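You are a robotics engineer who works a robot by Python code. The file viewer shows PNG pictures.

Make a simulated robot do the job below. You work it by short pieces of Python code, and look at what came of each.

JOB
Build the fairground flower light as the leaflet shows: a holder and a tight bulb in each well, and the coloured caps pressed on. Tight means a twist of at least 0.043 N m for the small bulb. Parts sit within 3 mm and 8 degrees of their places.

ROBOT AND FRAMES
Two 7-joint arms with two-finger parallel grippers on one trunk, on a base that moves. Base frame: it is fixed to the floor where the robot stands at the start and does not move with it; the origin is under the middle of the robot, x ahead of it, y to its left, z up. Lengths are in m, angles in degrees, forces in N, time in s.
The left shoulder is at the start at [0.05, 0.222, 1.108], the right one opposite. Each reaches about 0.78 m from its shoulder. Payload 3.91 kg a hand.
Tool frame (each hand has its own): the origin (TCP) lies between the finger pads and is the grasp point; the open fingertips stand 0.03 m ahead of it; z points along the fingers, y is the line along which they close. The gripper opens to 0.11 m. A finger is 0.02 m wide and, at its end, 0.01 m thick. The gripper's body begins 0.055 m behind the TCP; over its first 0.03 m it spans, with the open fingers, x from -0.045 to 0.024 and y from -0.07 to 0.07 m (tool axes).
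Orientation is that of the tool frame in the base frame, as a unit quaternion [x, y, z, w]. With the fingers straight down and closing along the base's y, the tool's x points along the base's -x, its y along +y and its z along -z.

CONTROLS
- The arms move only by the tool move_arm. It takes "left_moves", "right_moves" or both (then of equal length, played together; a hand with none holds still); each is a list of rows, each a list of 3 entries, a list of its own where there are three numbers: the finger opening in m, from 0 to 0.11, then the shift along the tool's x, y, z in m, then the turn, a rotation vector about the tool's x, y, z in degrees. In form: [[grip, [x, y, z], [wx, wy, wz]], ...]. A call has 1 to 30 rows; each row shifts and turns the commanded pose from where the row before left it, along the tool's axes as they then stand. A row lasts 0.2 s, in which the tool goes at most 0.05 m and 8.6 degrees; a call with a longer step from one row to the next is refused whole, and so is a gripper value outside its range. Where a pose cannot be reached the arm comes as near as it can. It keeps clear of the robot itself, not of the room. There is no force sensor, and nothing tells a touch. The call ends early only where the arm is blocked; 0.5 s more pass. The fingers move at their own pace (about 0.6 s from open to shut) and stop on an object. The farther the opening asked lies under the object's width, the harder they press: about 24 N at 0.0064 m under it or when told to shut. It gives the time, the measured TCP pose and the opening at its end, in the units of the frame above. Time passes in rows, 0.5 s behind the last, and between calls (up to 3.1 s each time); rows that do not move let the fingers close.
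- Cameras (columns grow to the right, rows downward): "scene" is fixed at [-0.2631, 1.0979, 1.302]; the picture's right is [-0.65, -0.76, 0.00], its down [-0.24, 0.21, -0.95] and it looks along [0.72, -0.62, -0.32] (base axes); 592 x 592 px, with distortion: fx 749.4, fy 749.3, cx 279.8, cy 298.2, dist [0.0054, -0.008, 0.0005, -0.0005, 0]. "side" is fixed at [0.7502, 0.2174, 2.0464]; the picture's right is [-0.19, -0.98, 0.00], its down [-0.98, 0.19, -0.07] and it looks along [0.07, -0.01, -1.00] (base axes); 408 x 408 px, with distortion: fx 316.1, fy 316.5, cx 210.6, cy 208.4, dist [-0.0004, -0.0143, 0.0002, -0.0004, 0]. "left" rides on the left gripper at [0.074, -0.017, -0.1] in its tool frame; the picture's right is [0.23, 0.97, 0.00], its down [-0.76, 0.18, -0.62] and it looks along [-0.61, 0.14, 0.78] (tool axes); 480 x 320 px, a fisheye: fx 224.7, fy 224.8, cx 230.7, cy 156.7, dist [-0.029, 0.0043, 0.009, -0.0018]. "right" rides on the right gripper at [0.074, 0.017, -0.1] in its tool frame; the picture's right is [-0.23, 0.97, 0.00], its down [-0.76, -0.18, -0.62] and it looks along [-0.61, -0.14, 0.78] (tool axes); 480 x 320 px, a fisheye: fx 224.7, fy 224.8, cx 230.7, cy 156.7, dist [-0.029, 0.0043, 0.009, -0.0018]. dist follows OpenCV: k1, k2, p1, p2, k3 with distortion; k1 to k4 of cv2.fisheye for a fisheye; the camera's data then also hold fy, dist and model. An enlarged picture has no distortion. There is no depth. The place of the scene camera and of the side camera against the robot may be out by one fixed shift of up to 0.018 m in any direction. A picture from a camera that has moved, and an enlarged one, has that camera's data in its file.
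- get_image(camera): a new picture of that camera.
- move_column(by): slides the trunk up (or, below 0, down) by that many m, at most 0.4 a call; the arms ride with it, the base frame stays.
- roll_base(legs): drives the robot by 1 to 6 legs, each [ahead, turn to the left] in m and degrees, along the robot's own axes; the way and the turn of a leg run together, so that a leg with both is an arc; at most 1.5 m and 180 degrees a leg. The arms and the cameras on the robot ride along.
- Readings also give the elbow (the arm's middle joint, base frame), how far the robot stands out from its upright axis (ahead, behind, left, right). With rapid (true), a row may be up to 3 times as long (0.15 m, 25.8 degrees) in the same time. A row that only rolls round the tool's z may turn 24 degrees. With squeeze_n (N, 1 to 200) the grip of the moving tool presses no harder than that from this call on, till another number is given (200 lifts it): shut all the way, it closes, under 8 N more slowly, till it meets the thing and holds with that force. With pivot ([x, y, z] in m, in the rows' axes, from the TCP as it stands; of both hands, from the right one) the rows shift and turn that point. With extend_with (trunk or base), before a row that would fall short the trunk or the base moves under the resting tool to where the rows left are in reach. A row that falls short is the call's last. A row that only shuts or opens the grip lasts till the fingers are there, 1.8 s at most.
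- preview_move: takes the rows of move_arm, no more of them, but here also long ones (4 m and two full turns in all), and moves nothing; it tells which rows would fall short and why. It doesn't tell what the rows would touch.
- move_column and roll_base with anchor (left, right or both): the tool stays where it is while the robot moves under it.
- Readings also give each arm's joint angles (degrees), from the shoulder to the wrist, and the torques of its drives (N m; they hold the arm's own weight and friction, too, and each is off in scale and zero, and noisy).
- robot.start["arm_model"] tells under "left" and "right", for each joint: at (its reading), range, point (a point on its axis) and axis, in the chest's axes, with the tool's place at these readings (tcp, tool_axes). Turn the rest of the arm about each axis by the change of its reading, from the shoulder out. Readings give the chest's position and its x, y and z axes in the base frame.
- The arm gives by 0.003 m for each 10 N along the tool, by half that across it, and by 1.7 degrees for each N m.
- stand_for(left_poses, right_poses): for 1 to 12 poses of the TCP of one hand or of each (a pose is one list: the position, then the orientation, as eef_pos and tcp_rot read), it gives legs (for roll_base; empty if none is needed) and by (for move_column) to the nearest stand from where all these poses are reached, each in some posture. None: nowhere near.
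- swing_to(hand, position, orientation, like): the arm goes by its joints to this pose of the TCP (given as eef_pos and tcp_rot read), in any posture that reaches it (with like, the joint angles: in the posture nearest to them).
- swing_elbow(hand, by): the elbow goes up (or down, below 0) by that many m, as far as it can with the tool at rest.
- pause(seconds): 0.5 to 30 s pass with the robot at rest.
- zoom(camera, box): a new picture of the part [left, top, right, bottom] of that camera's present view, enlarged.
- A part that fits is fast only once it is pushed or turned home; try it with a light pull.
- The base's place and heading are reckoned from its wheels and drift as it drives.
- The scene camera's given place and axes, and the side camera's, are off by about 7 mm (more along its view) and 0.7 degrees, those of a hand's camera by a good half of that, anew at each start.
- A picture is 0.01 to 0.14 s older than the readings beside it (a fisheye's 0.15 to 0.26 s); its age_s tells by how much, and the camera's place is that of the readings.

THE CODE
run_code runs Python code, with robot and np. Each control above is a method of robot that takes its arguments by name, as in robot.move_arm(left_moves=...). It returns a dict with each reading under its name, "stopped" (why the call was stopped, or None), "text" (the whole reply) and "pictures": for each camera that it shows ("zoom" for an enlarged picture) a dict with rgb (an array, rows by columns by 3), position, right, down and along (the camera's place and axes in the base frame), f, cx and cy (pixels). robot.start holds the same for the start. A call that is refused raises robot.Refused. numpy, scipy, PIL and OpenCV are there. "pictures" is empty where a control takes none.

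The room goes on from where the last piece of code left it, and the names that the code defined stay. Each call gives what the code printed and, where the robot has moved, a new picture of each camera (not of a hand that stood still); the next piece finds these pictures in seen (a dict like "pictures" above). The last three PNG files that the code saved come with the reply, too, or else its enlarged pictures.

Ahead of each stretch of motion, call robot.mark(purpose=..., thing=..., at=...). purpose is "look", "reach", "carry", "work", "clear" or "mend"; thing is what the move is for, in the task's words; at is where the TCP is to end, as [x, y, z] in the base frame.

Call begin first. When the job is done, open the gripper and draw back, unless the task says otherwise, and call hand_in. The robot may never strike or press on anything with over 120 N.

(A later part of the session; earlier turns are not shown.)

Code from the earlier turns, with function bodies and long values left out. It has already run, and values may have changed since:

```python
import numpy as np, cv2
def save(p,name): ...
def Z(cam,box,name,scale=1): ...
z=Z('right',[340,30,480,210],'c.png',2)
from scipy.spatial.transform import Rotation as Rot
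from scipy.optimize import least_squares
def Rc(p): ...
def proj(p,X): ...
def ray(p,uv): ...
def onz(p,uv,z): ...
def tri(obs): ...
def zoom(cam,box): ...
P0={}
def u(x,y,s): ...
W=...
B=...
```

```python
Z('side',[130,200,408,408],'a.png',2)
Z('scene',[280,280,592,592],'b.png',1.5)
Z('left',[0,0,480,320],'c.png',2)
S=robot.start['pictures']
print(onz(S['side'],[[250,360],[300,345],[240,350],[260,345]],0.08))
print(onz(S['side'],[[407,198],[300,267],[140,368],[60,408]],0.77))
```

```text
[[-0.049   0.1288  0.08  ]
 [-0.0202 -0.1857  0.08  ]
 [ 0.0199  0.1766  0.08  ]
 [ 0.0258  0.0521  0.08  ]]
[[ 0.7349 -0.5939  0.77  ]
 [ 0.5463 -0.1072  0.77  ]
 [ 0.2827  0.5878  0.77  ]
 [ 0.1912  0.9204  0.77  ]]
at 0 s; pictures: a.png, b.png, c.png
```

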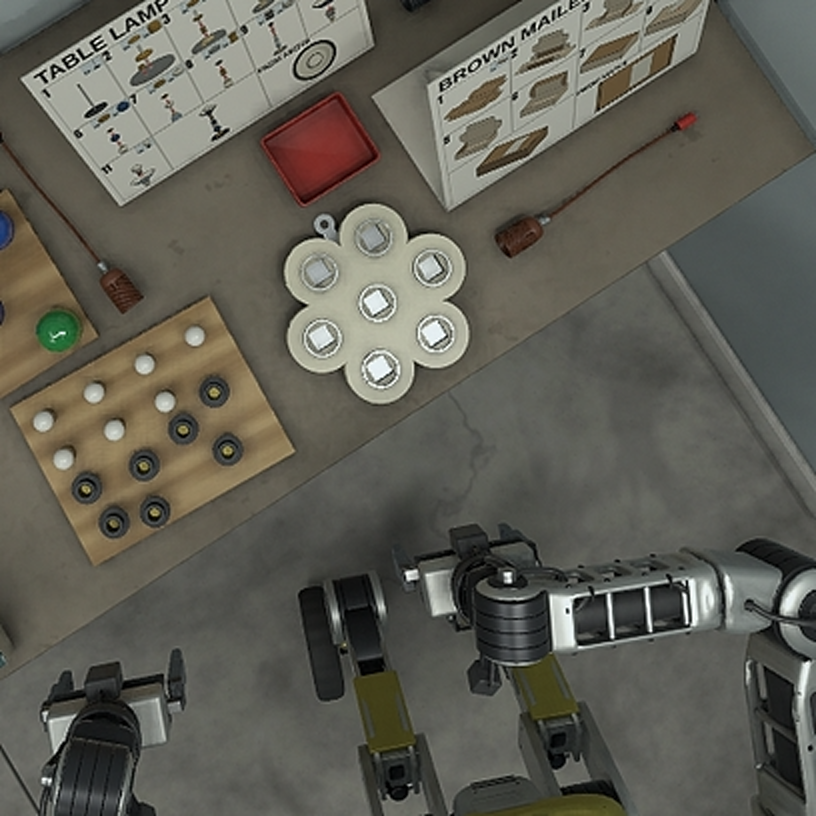

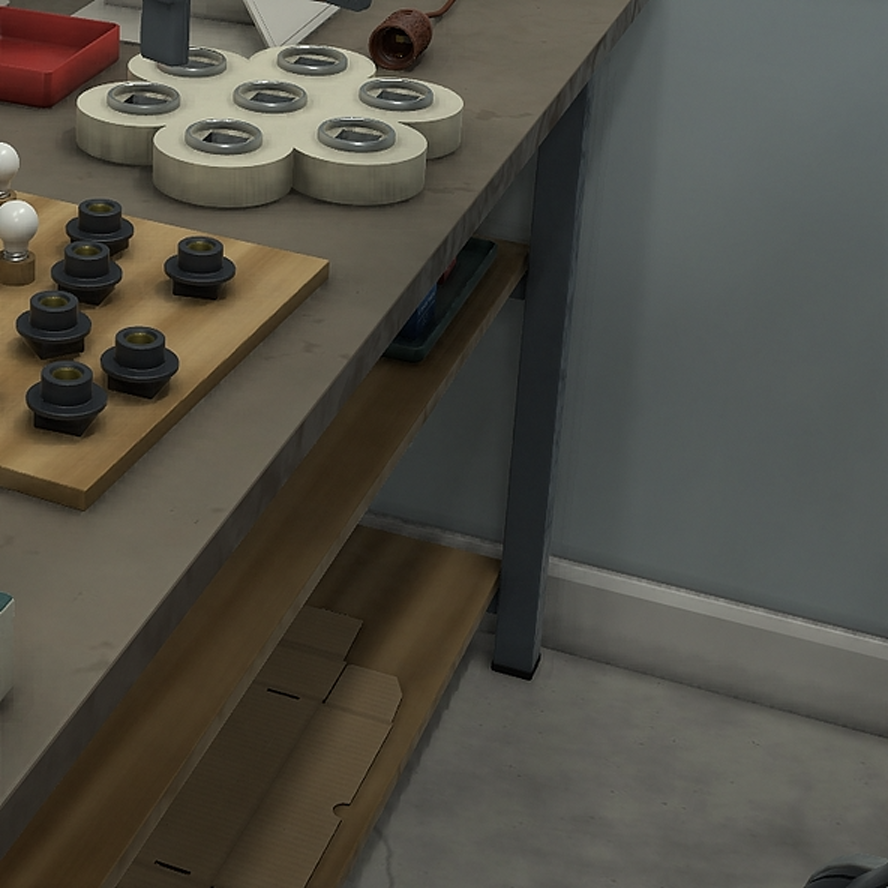

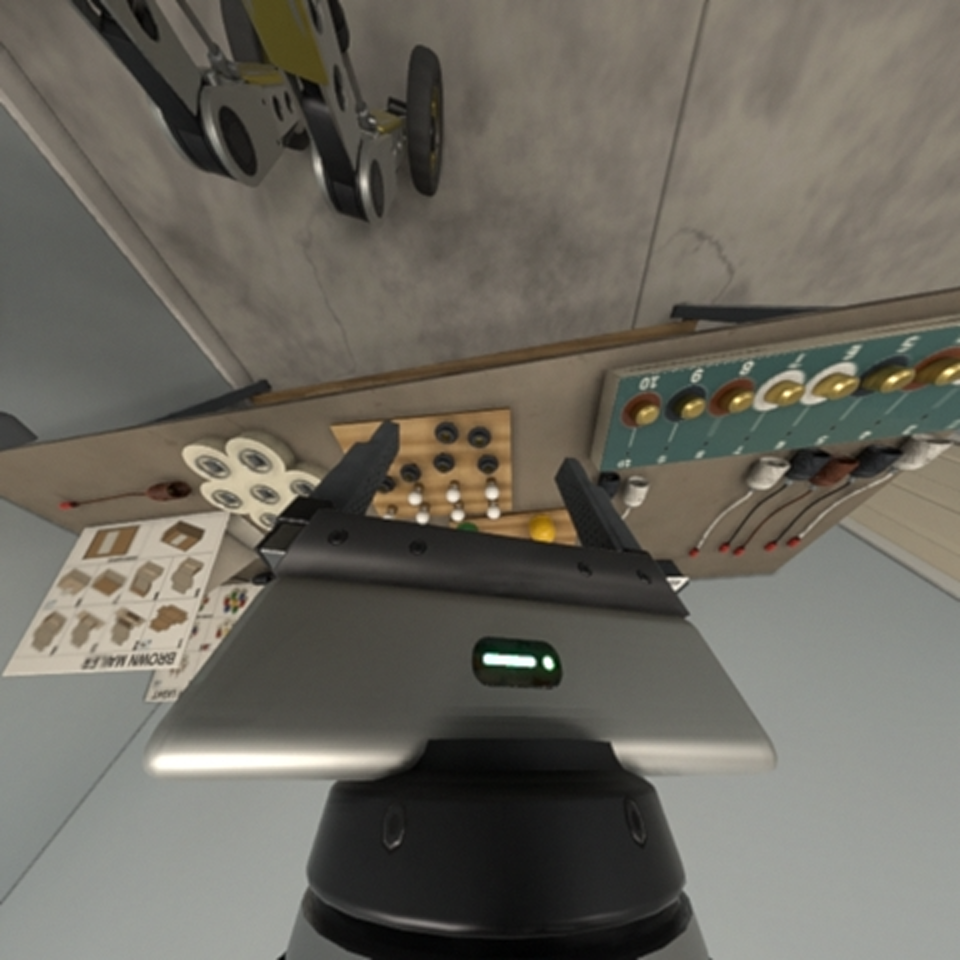

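```python
def mosaic(cam,box,step=None,mag=6.0):
    # one large pinhole picture out of several enlarged ones
    l,t,r,b=box
    side={'scene':98,'side':68}.get(cam,76)
    nx=max(1,int(np.ceil((r-l)/(side-8)))); ny=max(1,int(np.ceil((b-t)/(side-8))))
    Wd,Hd={'scene':(592,592),'side':(408,408)}.get(cam,(480,320))
    tiles=[]
    for i in range(nx):
        for j in range(ny):
            cx=l+(i+.5)*(r-l)/nx; cy=t+(j+.5)*(b-t)/ny
            x0=int(np.clip(cx-side/2,0,Wd-side)); y0=int(np.clip(cy-side/2,0,Hd-side))
            tiles.append(zoom(cam,[x0,y0,x0+side,y0+side]))
    f=np.median([z['f'] for z in tiles])
    ext=np.array([[(-z['cx'])/z['f'],(-z['cy'])/z['f'],(z['rgb'].shape[1]-1-z['cx'])/z['f'],(z['rgb'].shape[0]-1-z['cy'])/z['f']] for z in tiles])
    x0,y0=ext[:,0].min(),ext[:,1].min(); x1,y1=ext[:,2].max(),ext[:,3].max()
    Wm,Hm=int((x1-x0)*f)+1,int((y1-y0)*f)+1
    acc=np.zeros((Hm,Wm,3),np.float32); ws=np.zeros((Hm,Wm),np.float32)
    cx,cy=-x0*f,-y0*f
    for z in tiles:
        s=f/z['f']; M=np.array([[s,0,cx-s*z['cx']],[0,s,cy-s*z['cy']]])
        h,w=z['rgb'].shape[:2]
        wt=(np.minimum.outer(np.minimum(np.arange(h),np.arange(h)[::-1]),np.minimum(np.arange(w),np.arange(w)[::-1])).astype(np.float32))**2
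        wi=cv2.warpAffine(wt,M,(Wm,Hm)); acc+=cv2.warpAffine(z['rgb'].astype(np.float32),M,(Wm,Hm),flags=cv2.INTER_CUBIC,borderMode=cv2.BORDER_REPLICATE)*wi[...,None]; ws+=wi
    out={k:tiles[0][k] for k in ('position','right','down','along')}
    out.update(f=f,cx=cx,cy=cy,rgb=np.clip(acc/np.maximum(ws,1e-6)[...,None],0,255).astype(np.uint8),cam=cam)
    return out
M0={}
M0['scene']=mosaic('scene',[0,285,450,460])
M0['side']=mosaic('side',[62,205,298,340])
M0['left']=mosaic('left',[100,85,305,220])
M0['right']=mosaic('right',[185,115,330,215])
M0['right2']=zoom('right',[340,40,420,120])
for k,v in M0.items(): print(k,v['rgb'].shape,v['f'],v['cx'],v['cy'])
save(M0['scene'],'a.png'); save(M0['side'],'b.png'); save(M0['left'],'c.png')
C={'G1':((103,410),(207,343)),'R1':((278,315),(357,246)),'B1':((422,245),(494,162)),'R2':((315,430),(320,454)),'B2':((486,345),(467,377)),'Y':((469,493),(373,601)),'G2':((768,305),(668,418))}
for k,(a,b) in C.items():
    X,e=tri([(P0['sc_caps'],u(*a,1.5)),(P0['sd_caps'],u(*b,2))]); th=np.radians(20.8)
    print(k,X,e,'a,l',X[0]*np.cos(th)+X[1]*np.sin(th),-X[0]*np.sin(th)+X[1]*np.cos(th))
```

```text
scene (1123, 2740, 3) 4527.0 1688.6 116.09999999999998
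side (949, 1471, 3) 1895.8 923.0279883381924 93.01284393979404
left (1077, 1540, 3) 1261.1999999999998 1004.3478735225779 575.2417415900595
right (881, 1142, 3) 1331.25 377.4665880503145 379.76899448345034
right2 (480, 480, 3) 593.8 -320.0 540.0
G1 [0.7894 0.7049 0.8041] [6.2, 6.2] a,l 0.9882546028695152 0.378687570709261
R1 [0.8252 0.6187 0.8056] [6.8, 6.8] a,l 0.9911530390601404 0.28537652811458053
B1 [0.8557 0.5405 0.8047] [7.1, 7.1] a,l 0.9918848909876495 0.2013510423465107
R2 [0.7211 0.655  0.8056] [6.1, 6.1] a,l 0.9066922584548235 0.35629512336438274
B2 [0.7464 0.5722 0.8064] [6.2, 6.2] a,l 0.9009379944921869 0.2698903389821686
Y [0.6404 0.6388 0.8064] [4.9, 4.9] a,l 0.8254795425888879 0.3697577556627961
G2 [0.7057 0.4714 0.8083] [6.1, 6.1] a,l 0.8270994696437978 0.19004238329087397
at 0 s; pictures: b.png, c.png
```

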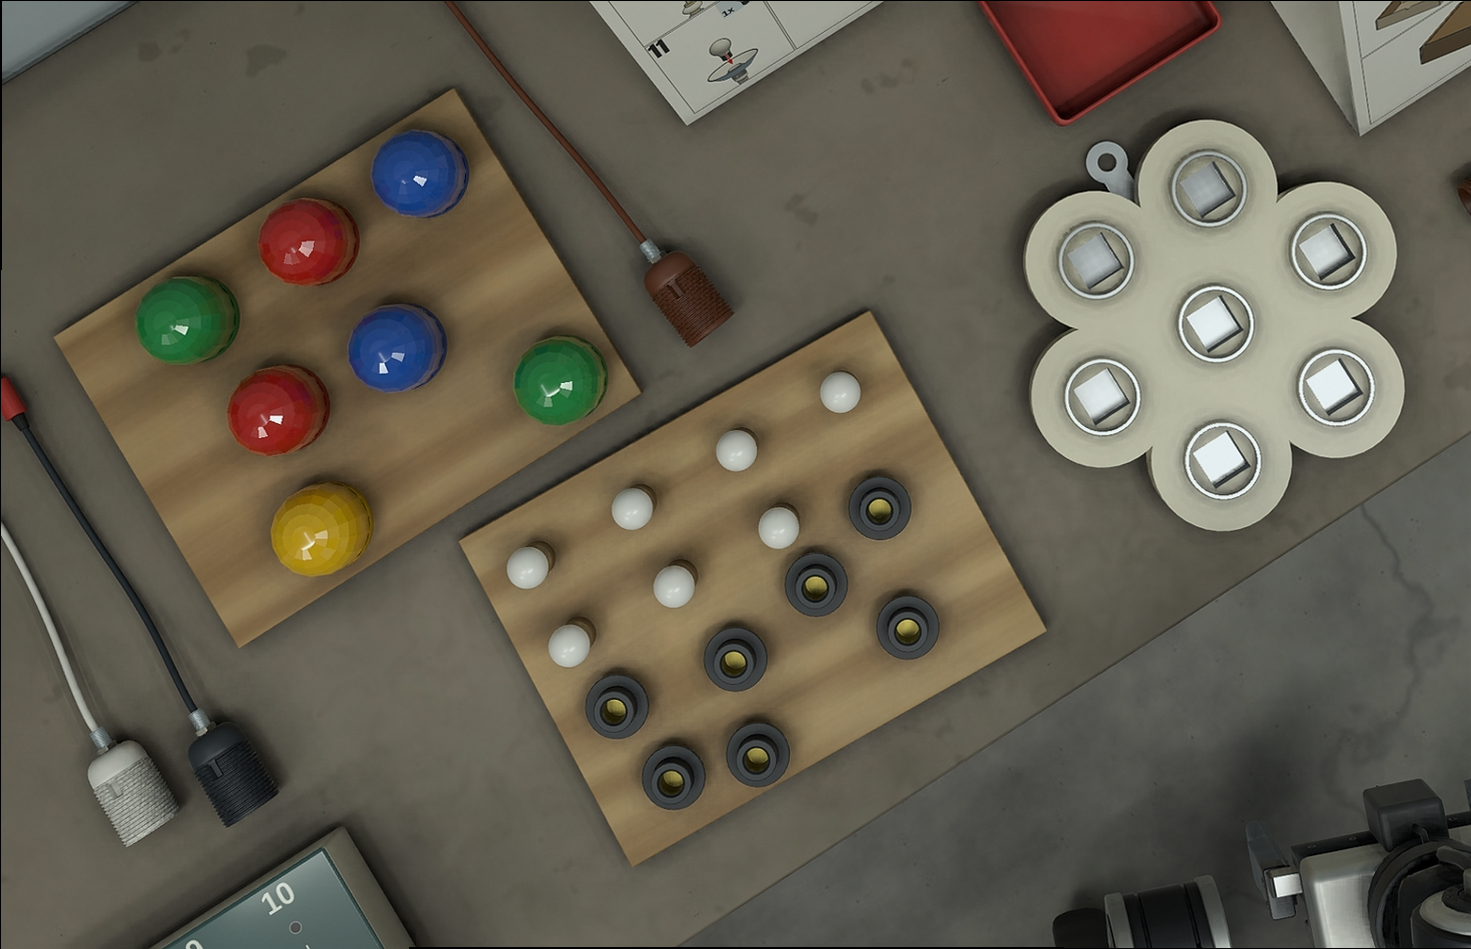

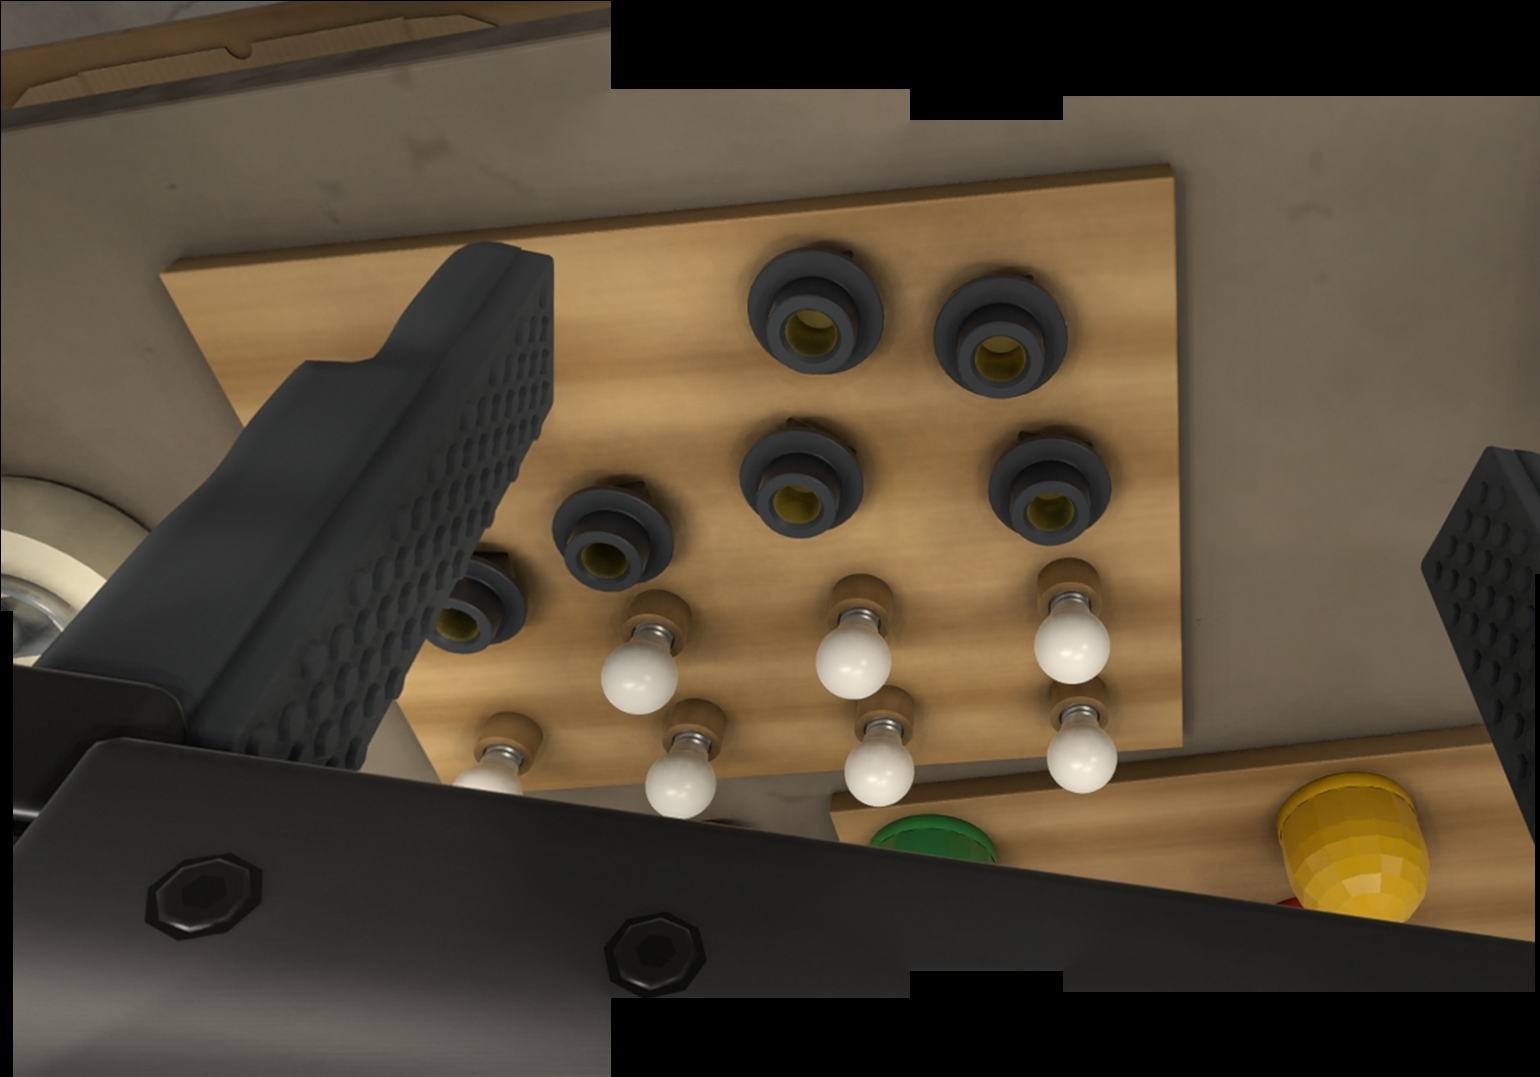

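```python
im=M0['scene']['rgb']
save(im[:,0:1400],'a.png'); save(im[:,1340:],'b.png'); save(M0['right'],'c.png')
```

```text
at 0 s; pictures: a.png, b.png, c.png
```

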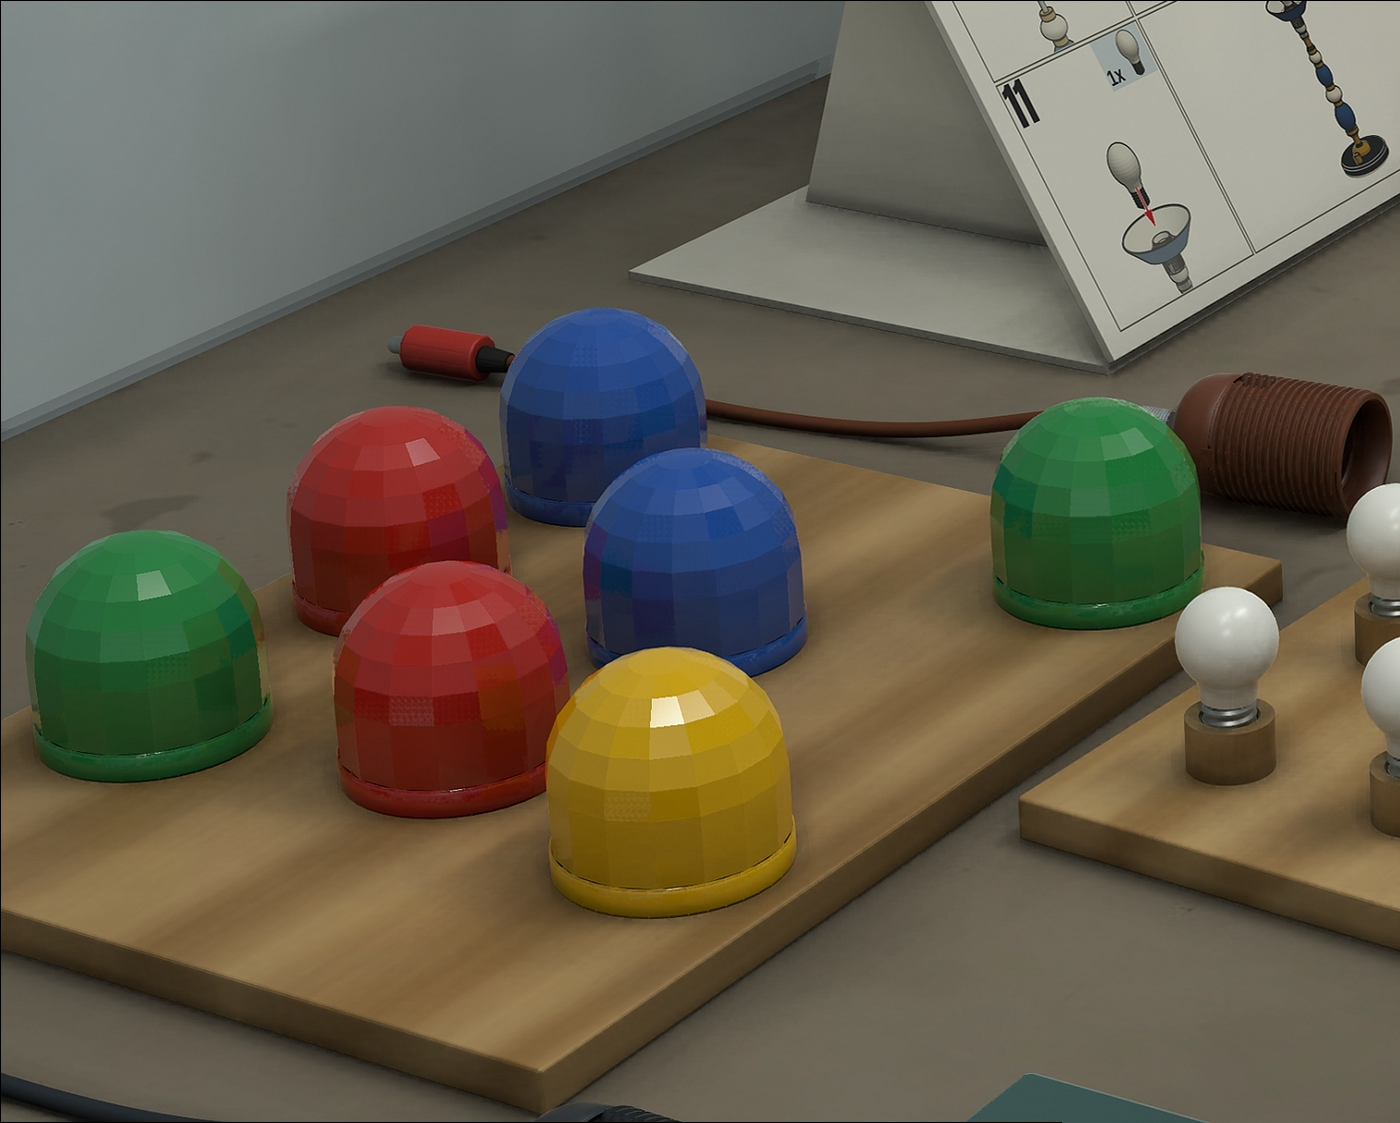

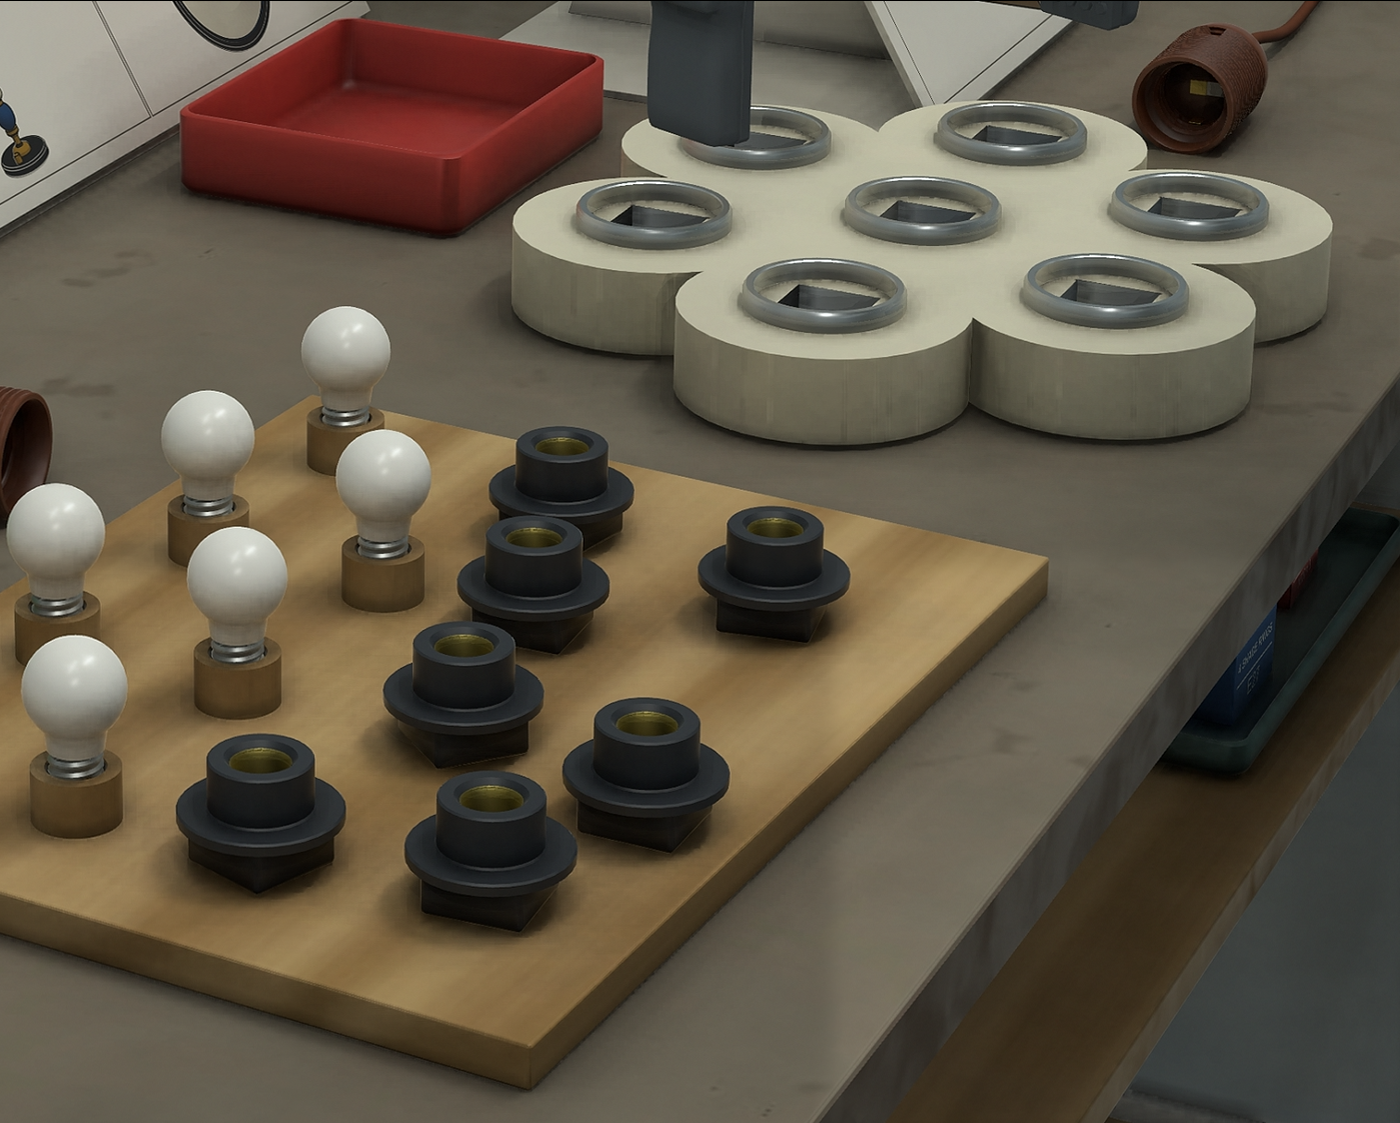

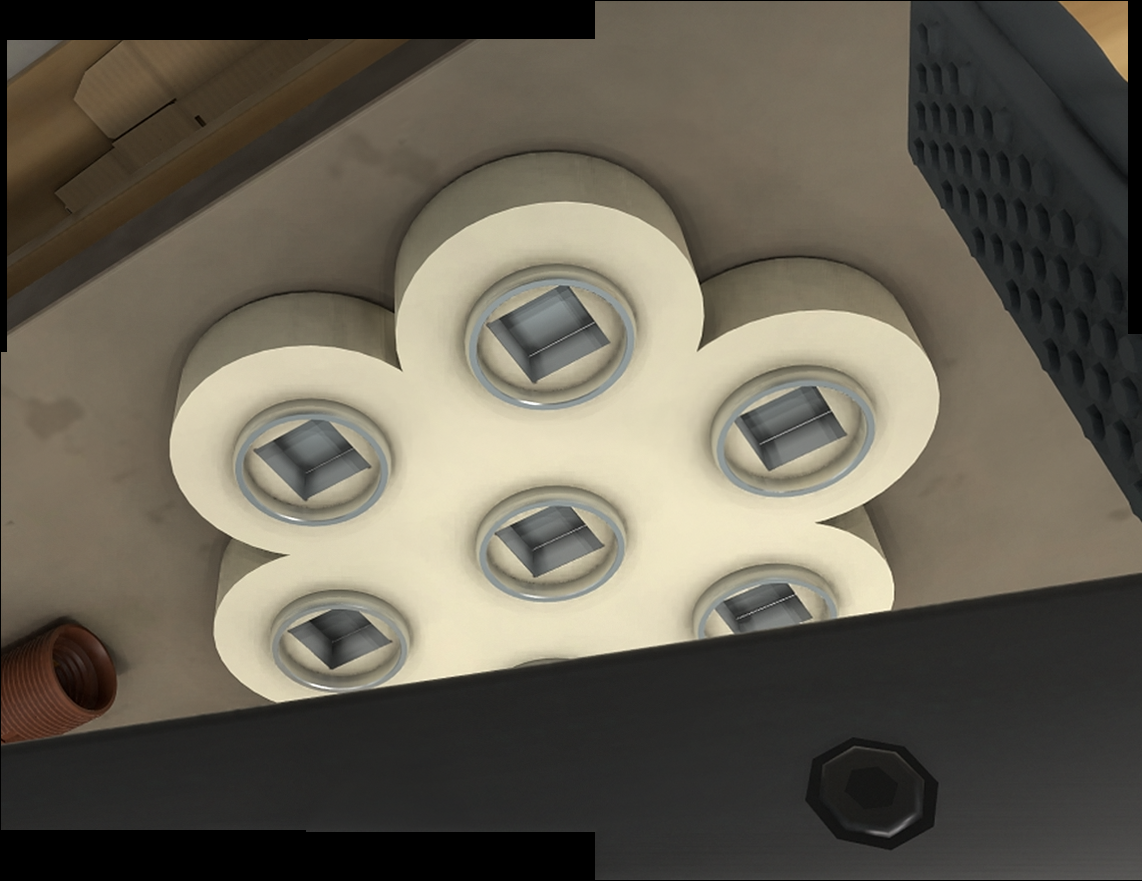

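```python
ob={'scene':{'T1a':(1870,1048),'T1b':(2388,558),'T1c':(1649,395),'T1d':(1019,796),'T2a':(539,1073),'T2b':(1281,560),
 'B0':(1227,638),'B1':(1414,686),'B2':(1396,533),'B3':(1577,577),'B4':(1548,438),'B5':(1723,477),'B6':(1686,351),
 'H0':(1601,755),'H1':(1831,792),'H2':(1987,718),'H3':(1804,641),'H4':(1874,534),'H5':(1902,443),'H6':(2115,524),
 'N2':(2312,318),'N1':(2043,272),'N5':(2218,131),'N3':(2532,264)},
'side':{'T1a':(632,866),'T1b':(1047,630),'T1c':(869,310),'T1d':(459,541),'T2a':(239,647),'T2b':(640,393),
 'B0':(527,568),'B1':(569,646),'B2':(632,509),'B3':(673,587),'B4':(736,450),'B5':(778,528),'B6':(840,392),
 'H0':(614,711),'H1':(671,782),'H2':(757,759),'H3':(734,662),'H4':(815,588),'H5':(879,511),'H6':(907,631),
 'N2':(1147,453),'N1':(1074,329),'N0':(1139,205),'N5':(1278,198),'N4':(1350,318),'N3':(1290,442)},
'left':{'T1a':(1174,178),'T1b':(160,274),'T1d':(1183,746),'T2b':(831,811),'B1':(1072,646),'B0':(1082,758),'B3':(853,661),'B2':(879,771),'B5':(639,676),'B4':(680,784),
 'H1':(1000,358),'H2':(811,333),'H0':(1050,511),'H3':(797,504),'H4':(604,559)},
'right':{'N2':(697,351),'N3':(402,370),'N4':(290,554),'N1':(815,522)}}
def corr(p,d):
    # d: shift (3, camera axes) and small turn (3, camera axes)
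    q=dict(p); R=Rc(p); q['position']=p['position']+np.array(d[:3])@R
    R2=Rot.from_rotvec(d[3:]).as_matrix().T@R; q['right'],q['down'],q['along']=R2; return q
names=[n for n in ob['side'] if n[0]!='N']
Z0={'T':0.78,'B':0.817,'H':0.808}
x0=[];
for n in names: x0+=list(onz(M0['side'],ob['side'][n],Z0[n[0]])[0,:2])
x0+=[0.78,0.817,0.808,0.80,0.662,0.042,np.radians(22),0.1]+[0]*27
cams=['scene','side','left','right']
def unpack(x):
    n=len(names)*2; zs=dict(zip('TBH',x[n:n+3])); zf,fx,fy,ph,rn=x[n+3:n+8]
    P={m:np.array([x[2*i],x[2*i+1],zs[m[0]]]) for i,m in enumerate(names)}
    for k in range(6): P['N%d'%k]=np.array([fx+rn*np.cos(ph+k*np.pi/3),fy+rn*np.sin(ph+k*np.pi/3),zf])
    D=x[n+8:n+32].reshape(4,6); sh=x[n+32:]
    cs={}
    for i,c in enumerate(cams):
        cs[c]=corr(M0[c],D[i])
        if i<2: cs[c]['position']=cs[c]['position']+sh
    return P,cs,D,sh
def res(x):
    P,cs,D,sh=unpack(x); r=[]
    for c in cams:
        ks=list(ob[c]); r+=list((proj(cs[c],[P[k] for k in ks])-np.array([ob[c][k] for k in ks])).ravel())
    for i in range(4):
        s=1 if i<2 else .55
        r+=list(D[i,:3]/(np.array([.004,.004,.008])*s))+list(D[i,3:]/(np.radians(.4)*s))
    return np.r_[r,sh/.008]
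sol=least_squares(res,np.array(x0),x_scale='jac'); PP,CS,D,sh=unpack(sol.x)
print(np.sqrt(np.mean(sol.fun**2)),np.abs(sol.fun).max())
for k,v in PP.items(): print(k,v)
print(sol.x[len(names)*2:len(names)*2+8]); print(D[:,:3]*1000,np.degrees(D[:,3:]),sh)
print(np.linalg.norm(PP['T1a']-PP['T1b']),np.linalg.norm(PP['T1a']-PP['T1d']))
```

```text
0.887320497217003 4.735887461681443
T1a [0.3883 0.4747 0.7708]
T1b [0.4879 0.1815 0.7708]
T1c [0.7143 0.259  0.7708]
T1d [0.6147 0.5513 0.7708]
T2a [0.5724 0.7044 0.7708]
T2b [0.6877 0.4172 0.7708]
B0 [0.5942 0.5016 0.8064]
B1 [0.5415 0.4835 0.8064]
B2 [0.6184 0.4295 0.8064]
B3 [0.5655 0.4116 0.8064]
B4 [0.6428 0.3575 0.8064]
B5 [0.5898 0.3395 0.8064]
B6 [0.667  0.2855 0.8064]
H0 [0.4937 0.4638 0.7994]
H1 [0.4433 0.4355 0.7994]
H2 [0.4475 0.3798 0.7994]
H3 [0.5094 0.3836 0.7994]
H4 [0.5464 0.324  0.7994]
H5 [0.5873 0.2746 0.7994]
H6 [0.5091 0.2705 0.7994]
N0 [0.7486 0.0719 0.7897]
N1 [0.6774 0.1281 0.7897]
N2 [0.5931 0.0945 0.7897]
N3 [0.5801 0.0047 0.7897]
N4 [ 0.6513 -0.0515  0.7897]
N5 [ 0.7356 -0.0179  0.7897]
[0.7708 0.8064 0.7994 0.7897 0.6644 0.0383 0.3795 0.0907]
[[-0.234   2.9709  0.7134]
 [ 1.218  -2.218  -0.1905]
 [-1.0599 -0.4313 -3.725 ]
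 [ 1.5277  0.0967 -1.4698]] [[ 0.0015  0.5208  0.0055]
 [-0.103  -0.1008 -0.3154]
 [ 0.1655 -0.0658 -0.0602]
 [-0.1258  0.0955  0.0198]] [ 0.006  -0.0037 -0.0106]
0.3097373071164923 0.2389649826680559
at 0 s; pictures: none, as the robot has not moved
```

```python
src=r'''
from scipy.ndimage import map_coordinates, gaussian_filter
from scipy.spatial import ConvexHull
NA=72
ANG=np.linspace(0,2*np.pi,NA,endpoint=False)
def circ(c,r,z,ang=ANG): return np.c_[c[0]+r*np.cos(ang),c[1]+r*np.sin(ang),np.full(len(ang),z)]
def sph_sil(cam,c,R,n=48):
    v=np.array(c)-cam['position']; d=np.linalg.norm(v); v/=d
    a=np.cross(v,[0.3,0.9,0.1]); a/=np.linalg.norm(a); b=np.cross(v,a)
    t=np.linspace(0,2*np.pi,n,endpoint=False)
    return np.array(c)-v*R*R/d+R*np.sqrt(1-R*R/d/d)*(np.outer(np.cos(t),a)+np.outer(np.sin(t),b))
def normals(uv,closed=True):
    t=(np.roll(uv,-1,0)-np.roll(uv,1,0)) if closed else np.gradient(uv,axis=0)
    n=np.c_[t[:,1],-t[:,0]]; return n/np.maximum(np.linalg.norm(n,axis=1),1e-9)[:,None]
def prep(p,sig=0.8):
    if 'g' not in p:
        p['g']=cv2.GaussianBlur(np.sqrt(p['rgb'].astype(np.float32)*255),(0,0),sig)
        p['valid']=cv2.erode((p['rgb'].sum(2)>0).astype(np.uint8),np.ones((9,9),np.uint8))>0
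    return p['g']
def find_edge(p,uv,n,rng):
    g=prep(p); s=np.arange(-rng-1,rng+1.01,0.5); t=np.c_[-n[:,1],n[:,0]]
    prof=0
    for o in (-1.5,0,1.5):
        xy=uv[:,None,:]+s[None,:,None]*n[:,None,:]+o*t[:,None,:]
        prof=prof+cv2.remap(g,xy[...,0].astype(np.float32),xy[...,1].astype(np.float32),cv2.INTER_LINEAR,borderMode=cv2.BORDER_REPLICATE)/3
    gr=np.linalg.norm(prof[:,2:]-prof[:,:-2],axis=2); ss=s[1:-1]
    w=gr*(1-0.5*(ss/rng)**2)[None]
    i=np.clip(w.argmax(1),1,len(ss)-2); k=np.arange(len(uv))
    a,b,c=gr[k,i-1],gr[k,i],gr[k,i+1]; den=a-2*b+c
    off=ss[i]+0.5*np.clip(np.where(den<-1e-6,0.5*(a-c)/np.minimum(den,-1e-6),0),-1,1)
    ok=(b>=a)&(b>=c)
    return off,b*ok
def inimg(p,uv,m=6):
    h,w=p['rgb'].shape[:2]; prep(p)
    ok=(uv[:,0]>m)&(uv[:,0]<w-m)&(uv[:,1]>m)&(uv[:,1]<h-m)
    iu=np.clip(uv.round().astype(int),0,[w-1,h-1])
    return ok&p['valid'][iu[:,1],iu[:,0]]
def inside(hull,uv,m=0):
    # signed: True where uv lies in the hull grown by m px
    return (uv@hull.equations[:,:2].T+hull.equations[:,2]).max(1)<m
def draw(p,curves,name=None,box=None,scale=1,r=1):
    im=p['rgb'].copy()
    if box is None: box=[0,0,im.shape[1],im.shape[0]]
    box=[int(max(0,b)) for b in box]
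    im=im[box[1]:box[3],box[0]:box[2]]
    im=np.ascontiguousarray(cv2.resize(im,None,fx=scale,fy=scale,interpolation=cv2.INTER_CUBIC)) if scale!=1 else np.ascontiguousarray(im)
    for uv,col in curves:
        for q in uv:
            x,y=(q[0]-box[0]+.5)*scale-.5,(q[1]-box[1]+.5)*scale-.5
            if -5<x<im.shape[1]+5 and -5<y<im.shape[0]+5: cv2.circle(im,(int(round(x*16)),int(round(y*16))),int(r*16),col,-1,cv2.LINE_AA,4)
    if name: save(im,name)
    return im
def sq(c,a,yaw,z,n=8):
    t=(np.arange(n)+.5)/n*2-1; t=t*.85; out=[]
    for k in range(4):
        th=yaw+k*np.pi/2; e=np.array([np.cos(th),np.sin(th)]); f=np.array([-e[1],e[0]])
        out.append(np.c_[np.array(c[:2])+a/2*(e+t[:,None]*f),np.full(n,z)])
    return out
'''
exec(src)
w=dict(zt=.7708,zf=.7897,fx=.6644,fy=.0383,ph=.3795,s=.09,rp=.046,ro=.0248,ri=.0213,hr=.005,aw=.0265,rb=.013,zb=.8064,
       rh=.013,hh=.0286,rf=.0205,hf1=.012,hf2=.015,af=.026)
def wellxy(w,k):
    if k==6: return np.array([w['fx'],w['fy']])
    a=w['ph']+np.pi/6+k*np.pi/3; return np.array([w['fx']+w['s']*np.cos(a),w['fy']+w['s']*np.sin(a)])
def over(c):
    cv=[]
    for k in range(7):
        q=wellxy(w,k)
        if k<6: cv.append((proj(c,circ(q,w['rp'],w['zf'])),(255,0,0)))
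        cv.append((proj(c,circ(q,w['ro'],w['zf'])),(0,255,0))); cv.append((proj(c,circ(q,w['ri'],w['zf']+w['hr'])),(0,0,255)))
        cv.append((proj(c,np.vstack(sq(q,w['aw'],w['ph'],w['zf']))),(255,0,255)))
        h=PP['H%d'%k]
        cv.append((proj(c,circ(h,w['rh'],w['zt']+w['hh'])),(255,0,0))); cv.append((proj(c,circ(h,w['rf'],w['zt']+w['hf1'])),(0,255,0))); cv.append((proj(c,circ(h,w['rf'],w['zt']+w['hf2'])),(0,200,255)))
        cv.append((proj(c,sph_sil(c,PP['B%d'%k],w['rb'])),(255,0,0)))
    return cv
draw(CS['scene'],over(CS['scene']),'a.png',[1480,400,2240,960],2,1.2)
draw(CS['right'],over(CS['right']),'b.png',[150,130,960,720],1.8,1.2)
draw(CS['scene'],over(CS['scene']),'c.png',[1840,80,2700,460],1.7,1.2)
```

```text
at 0 s; pictures: a.png, b.png, c.png
```

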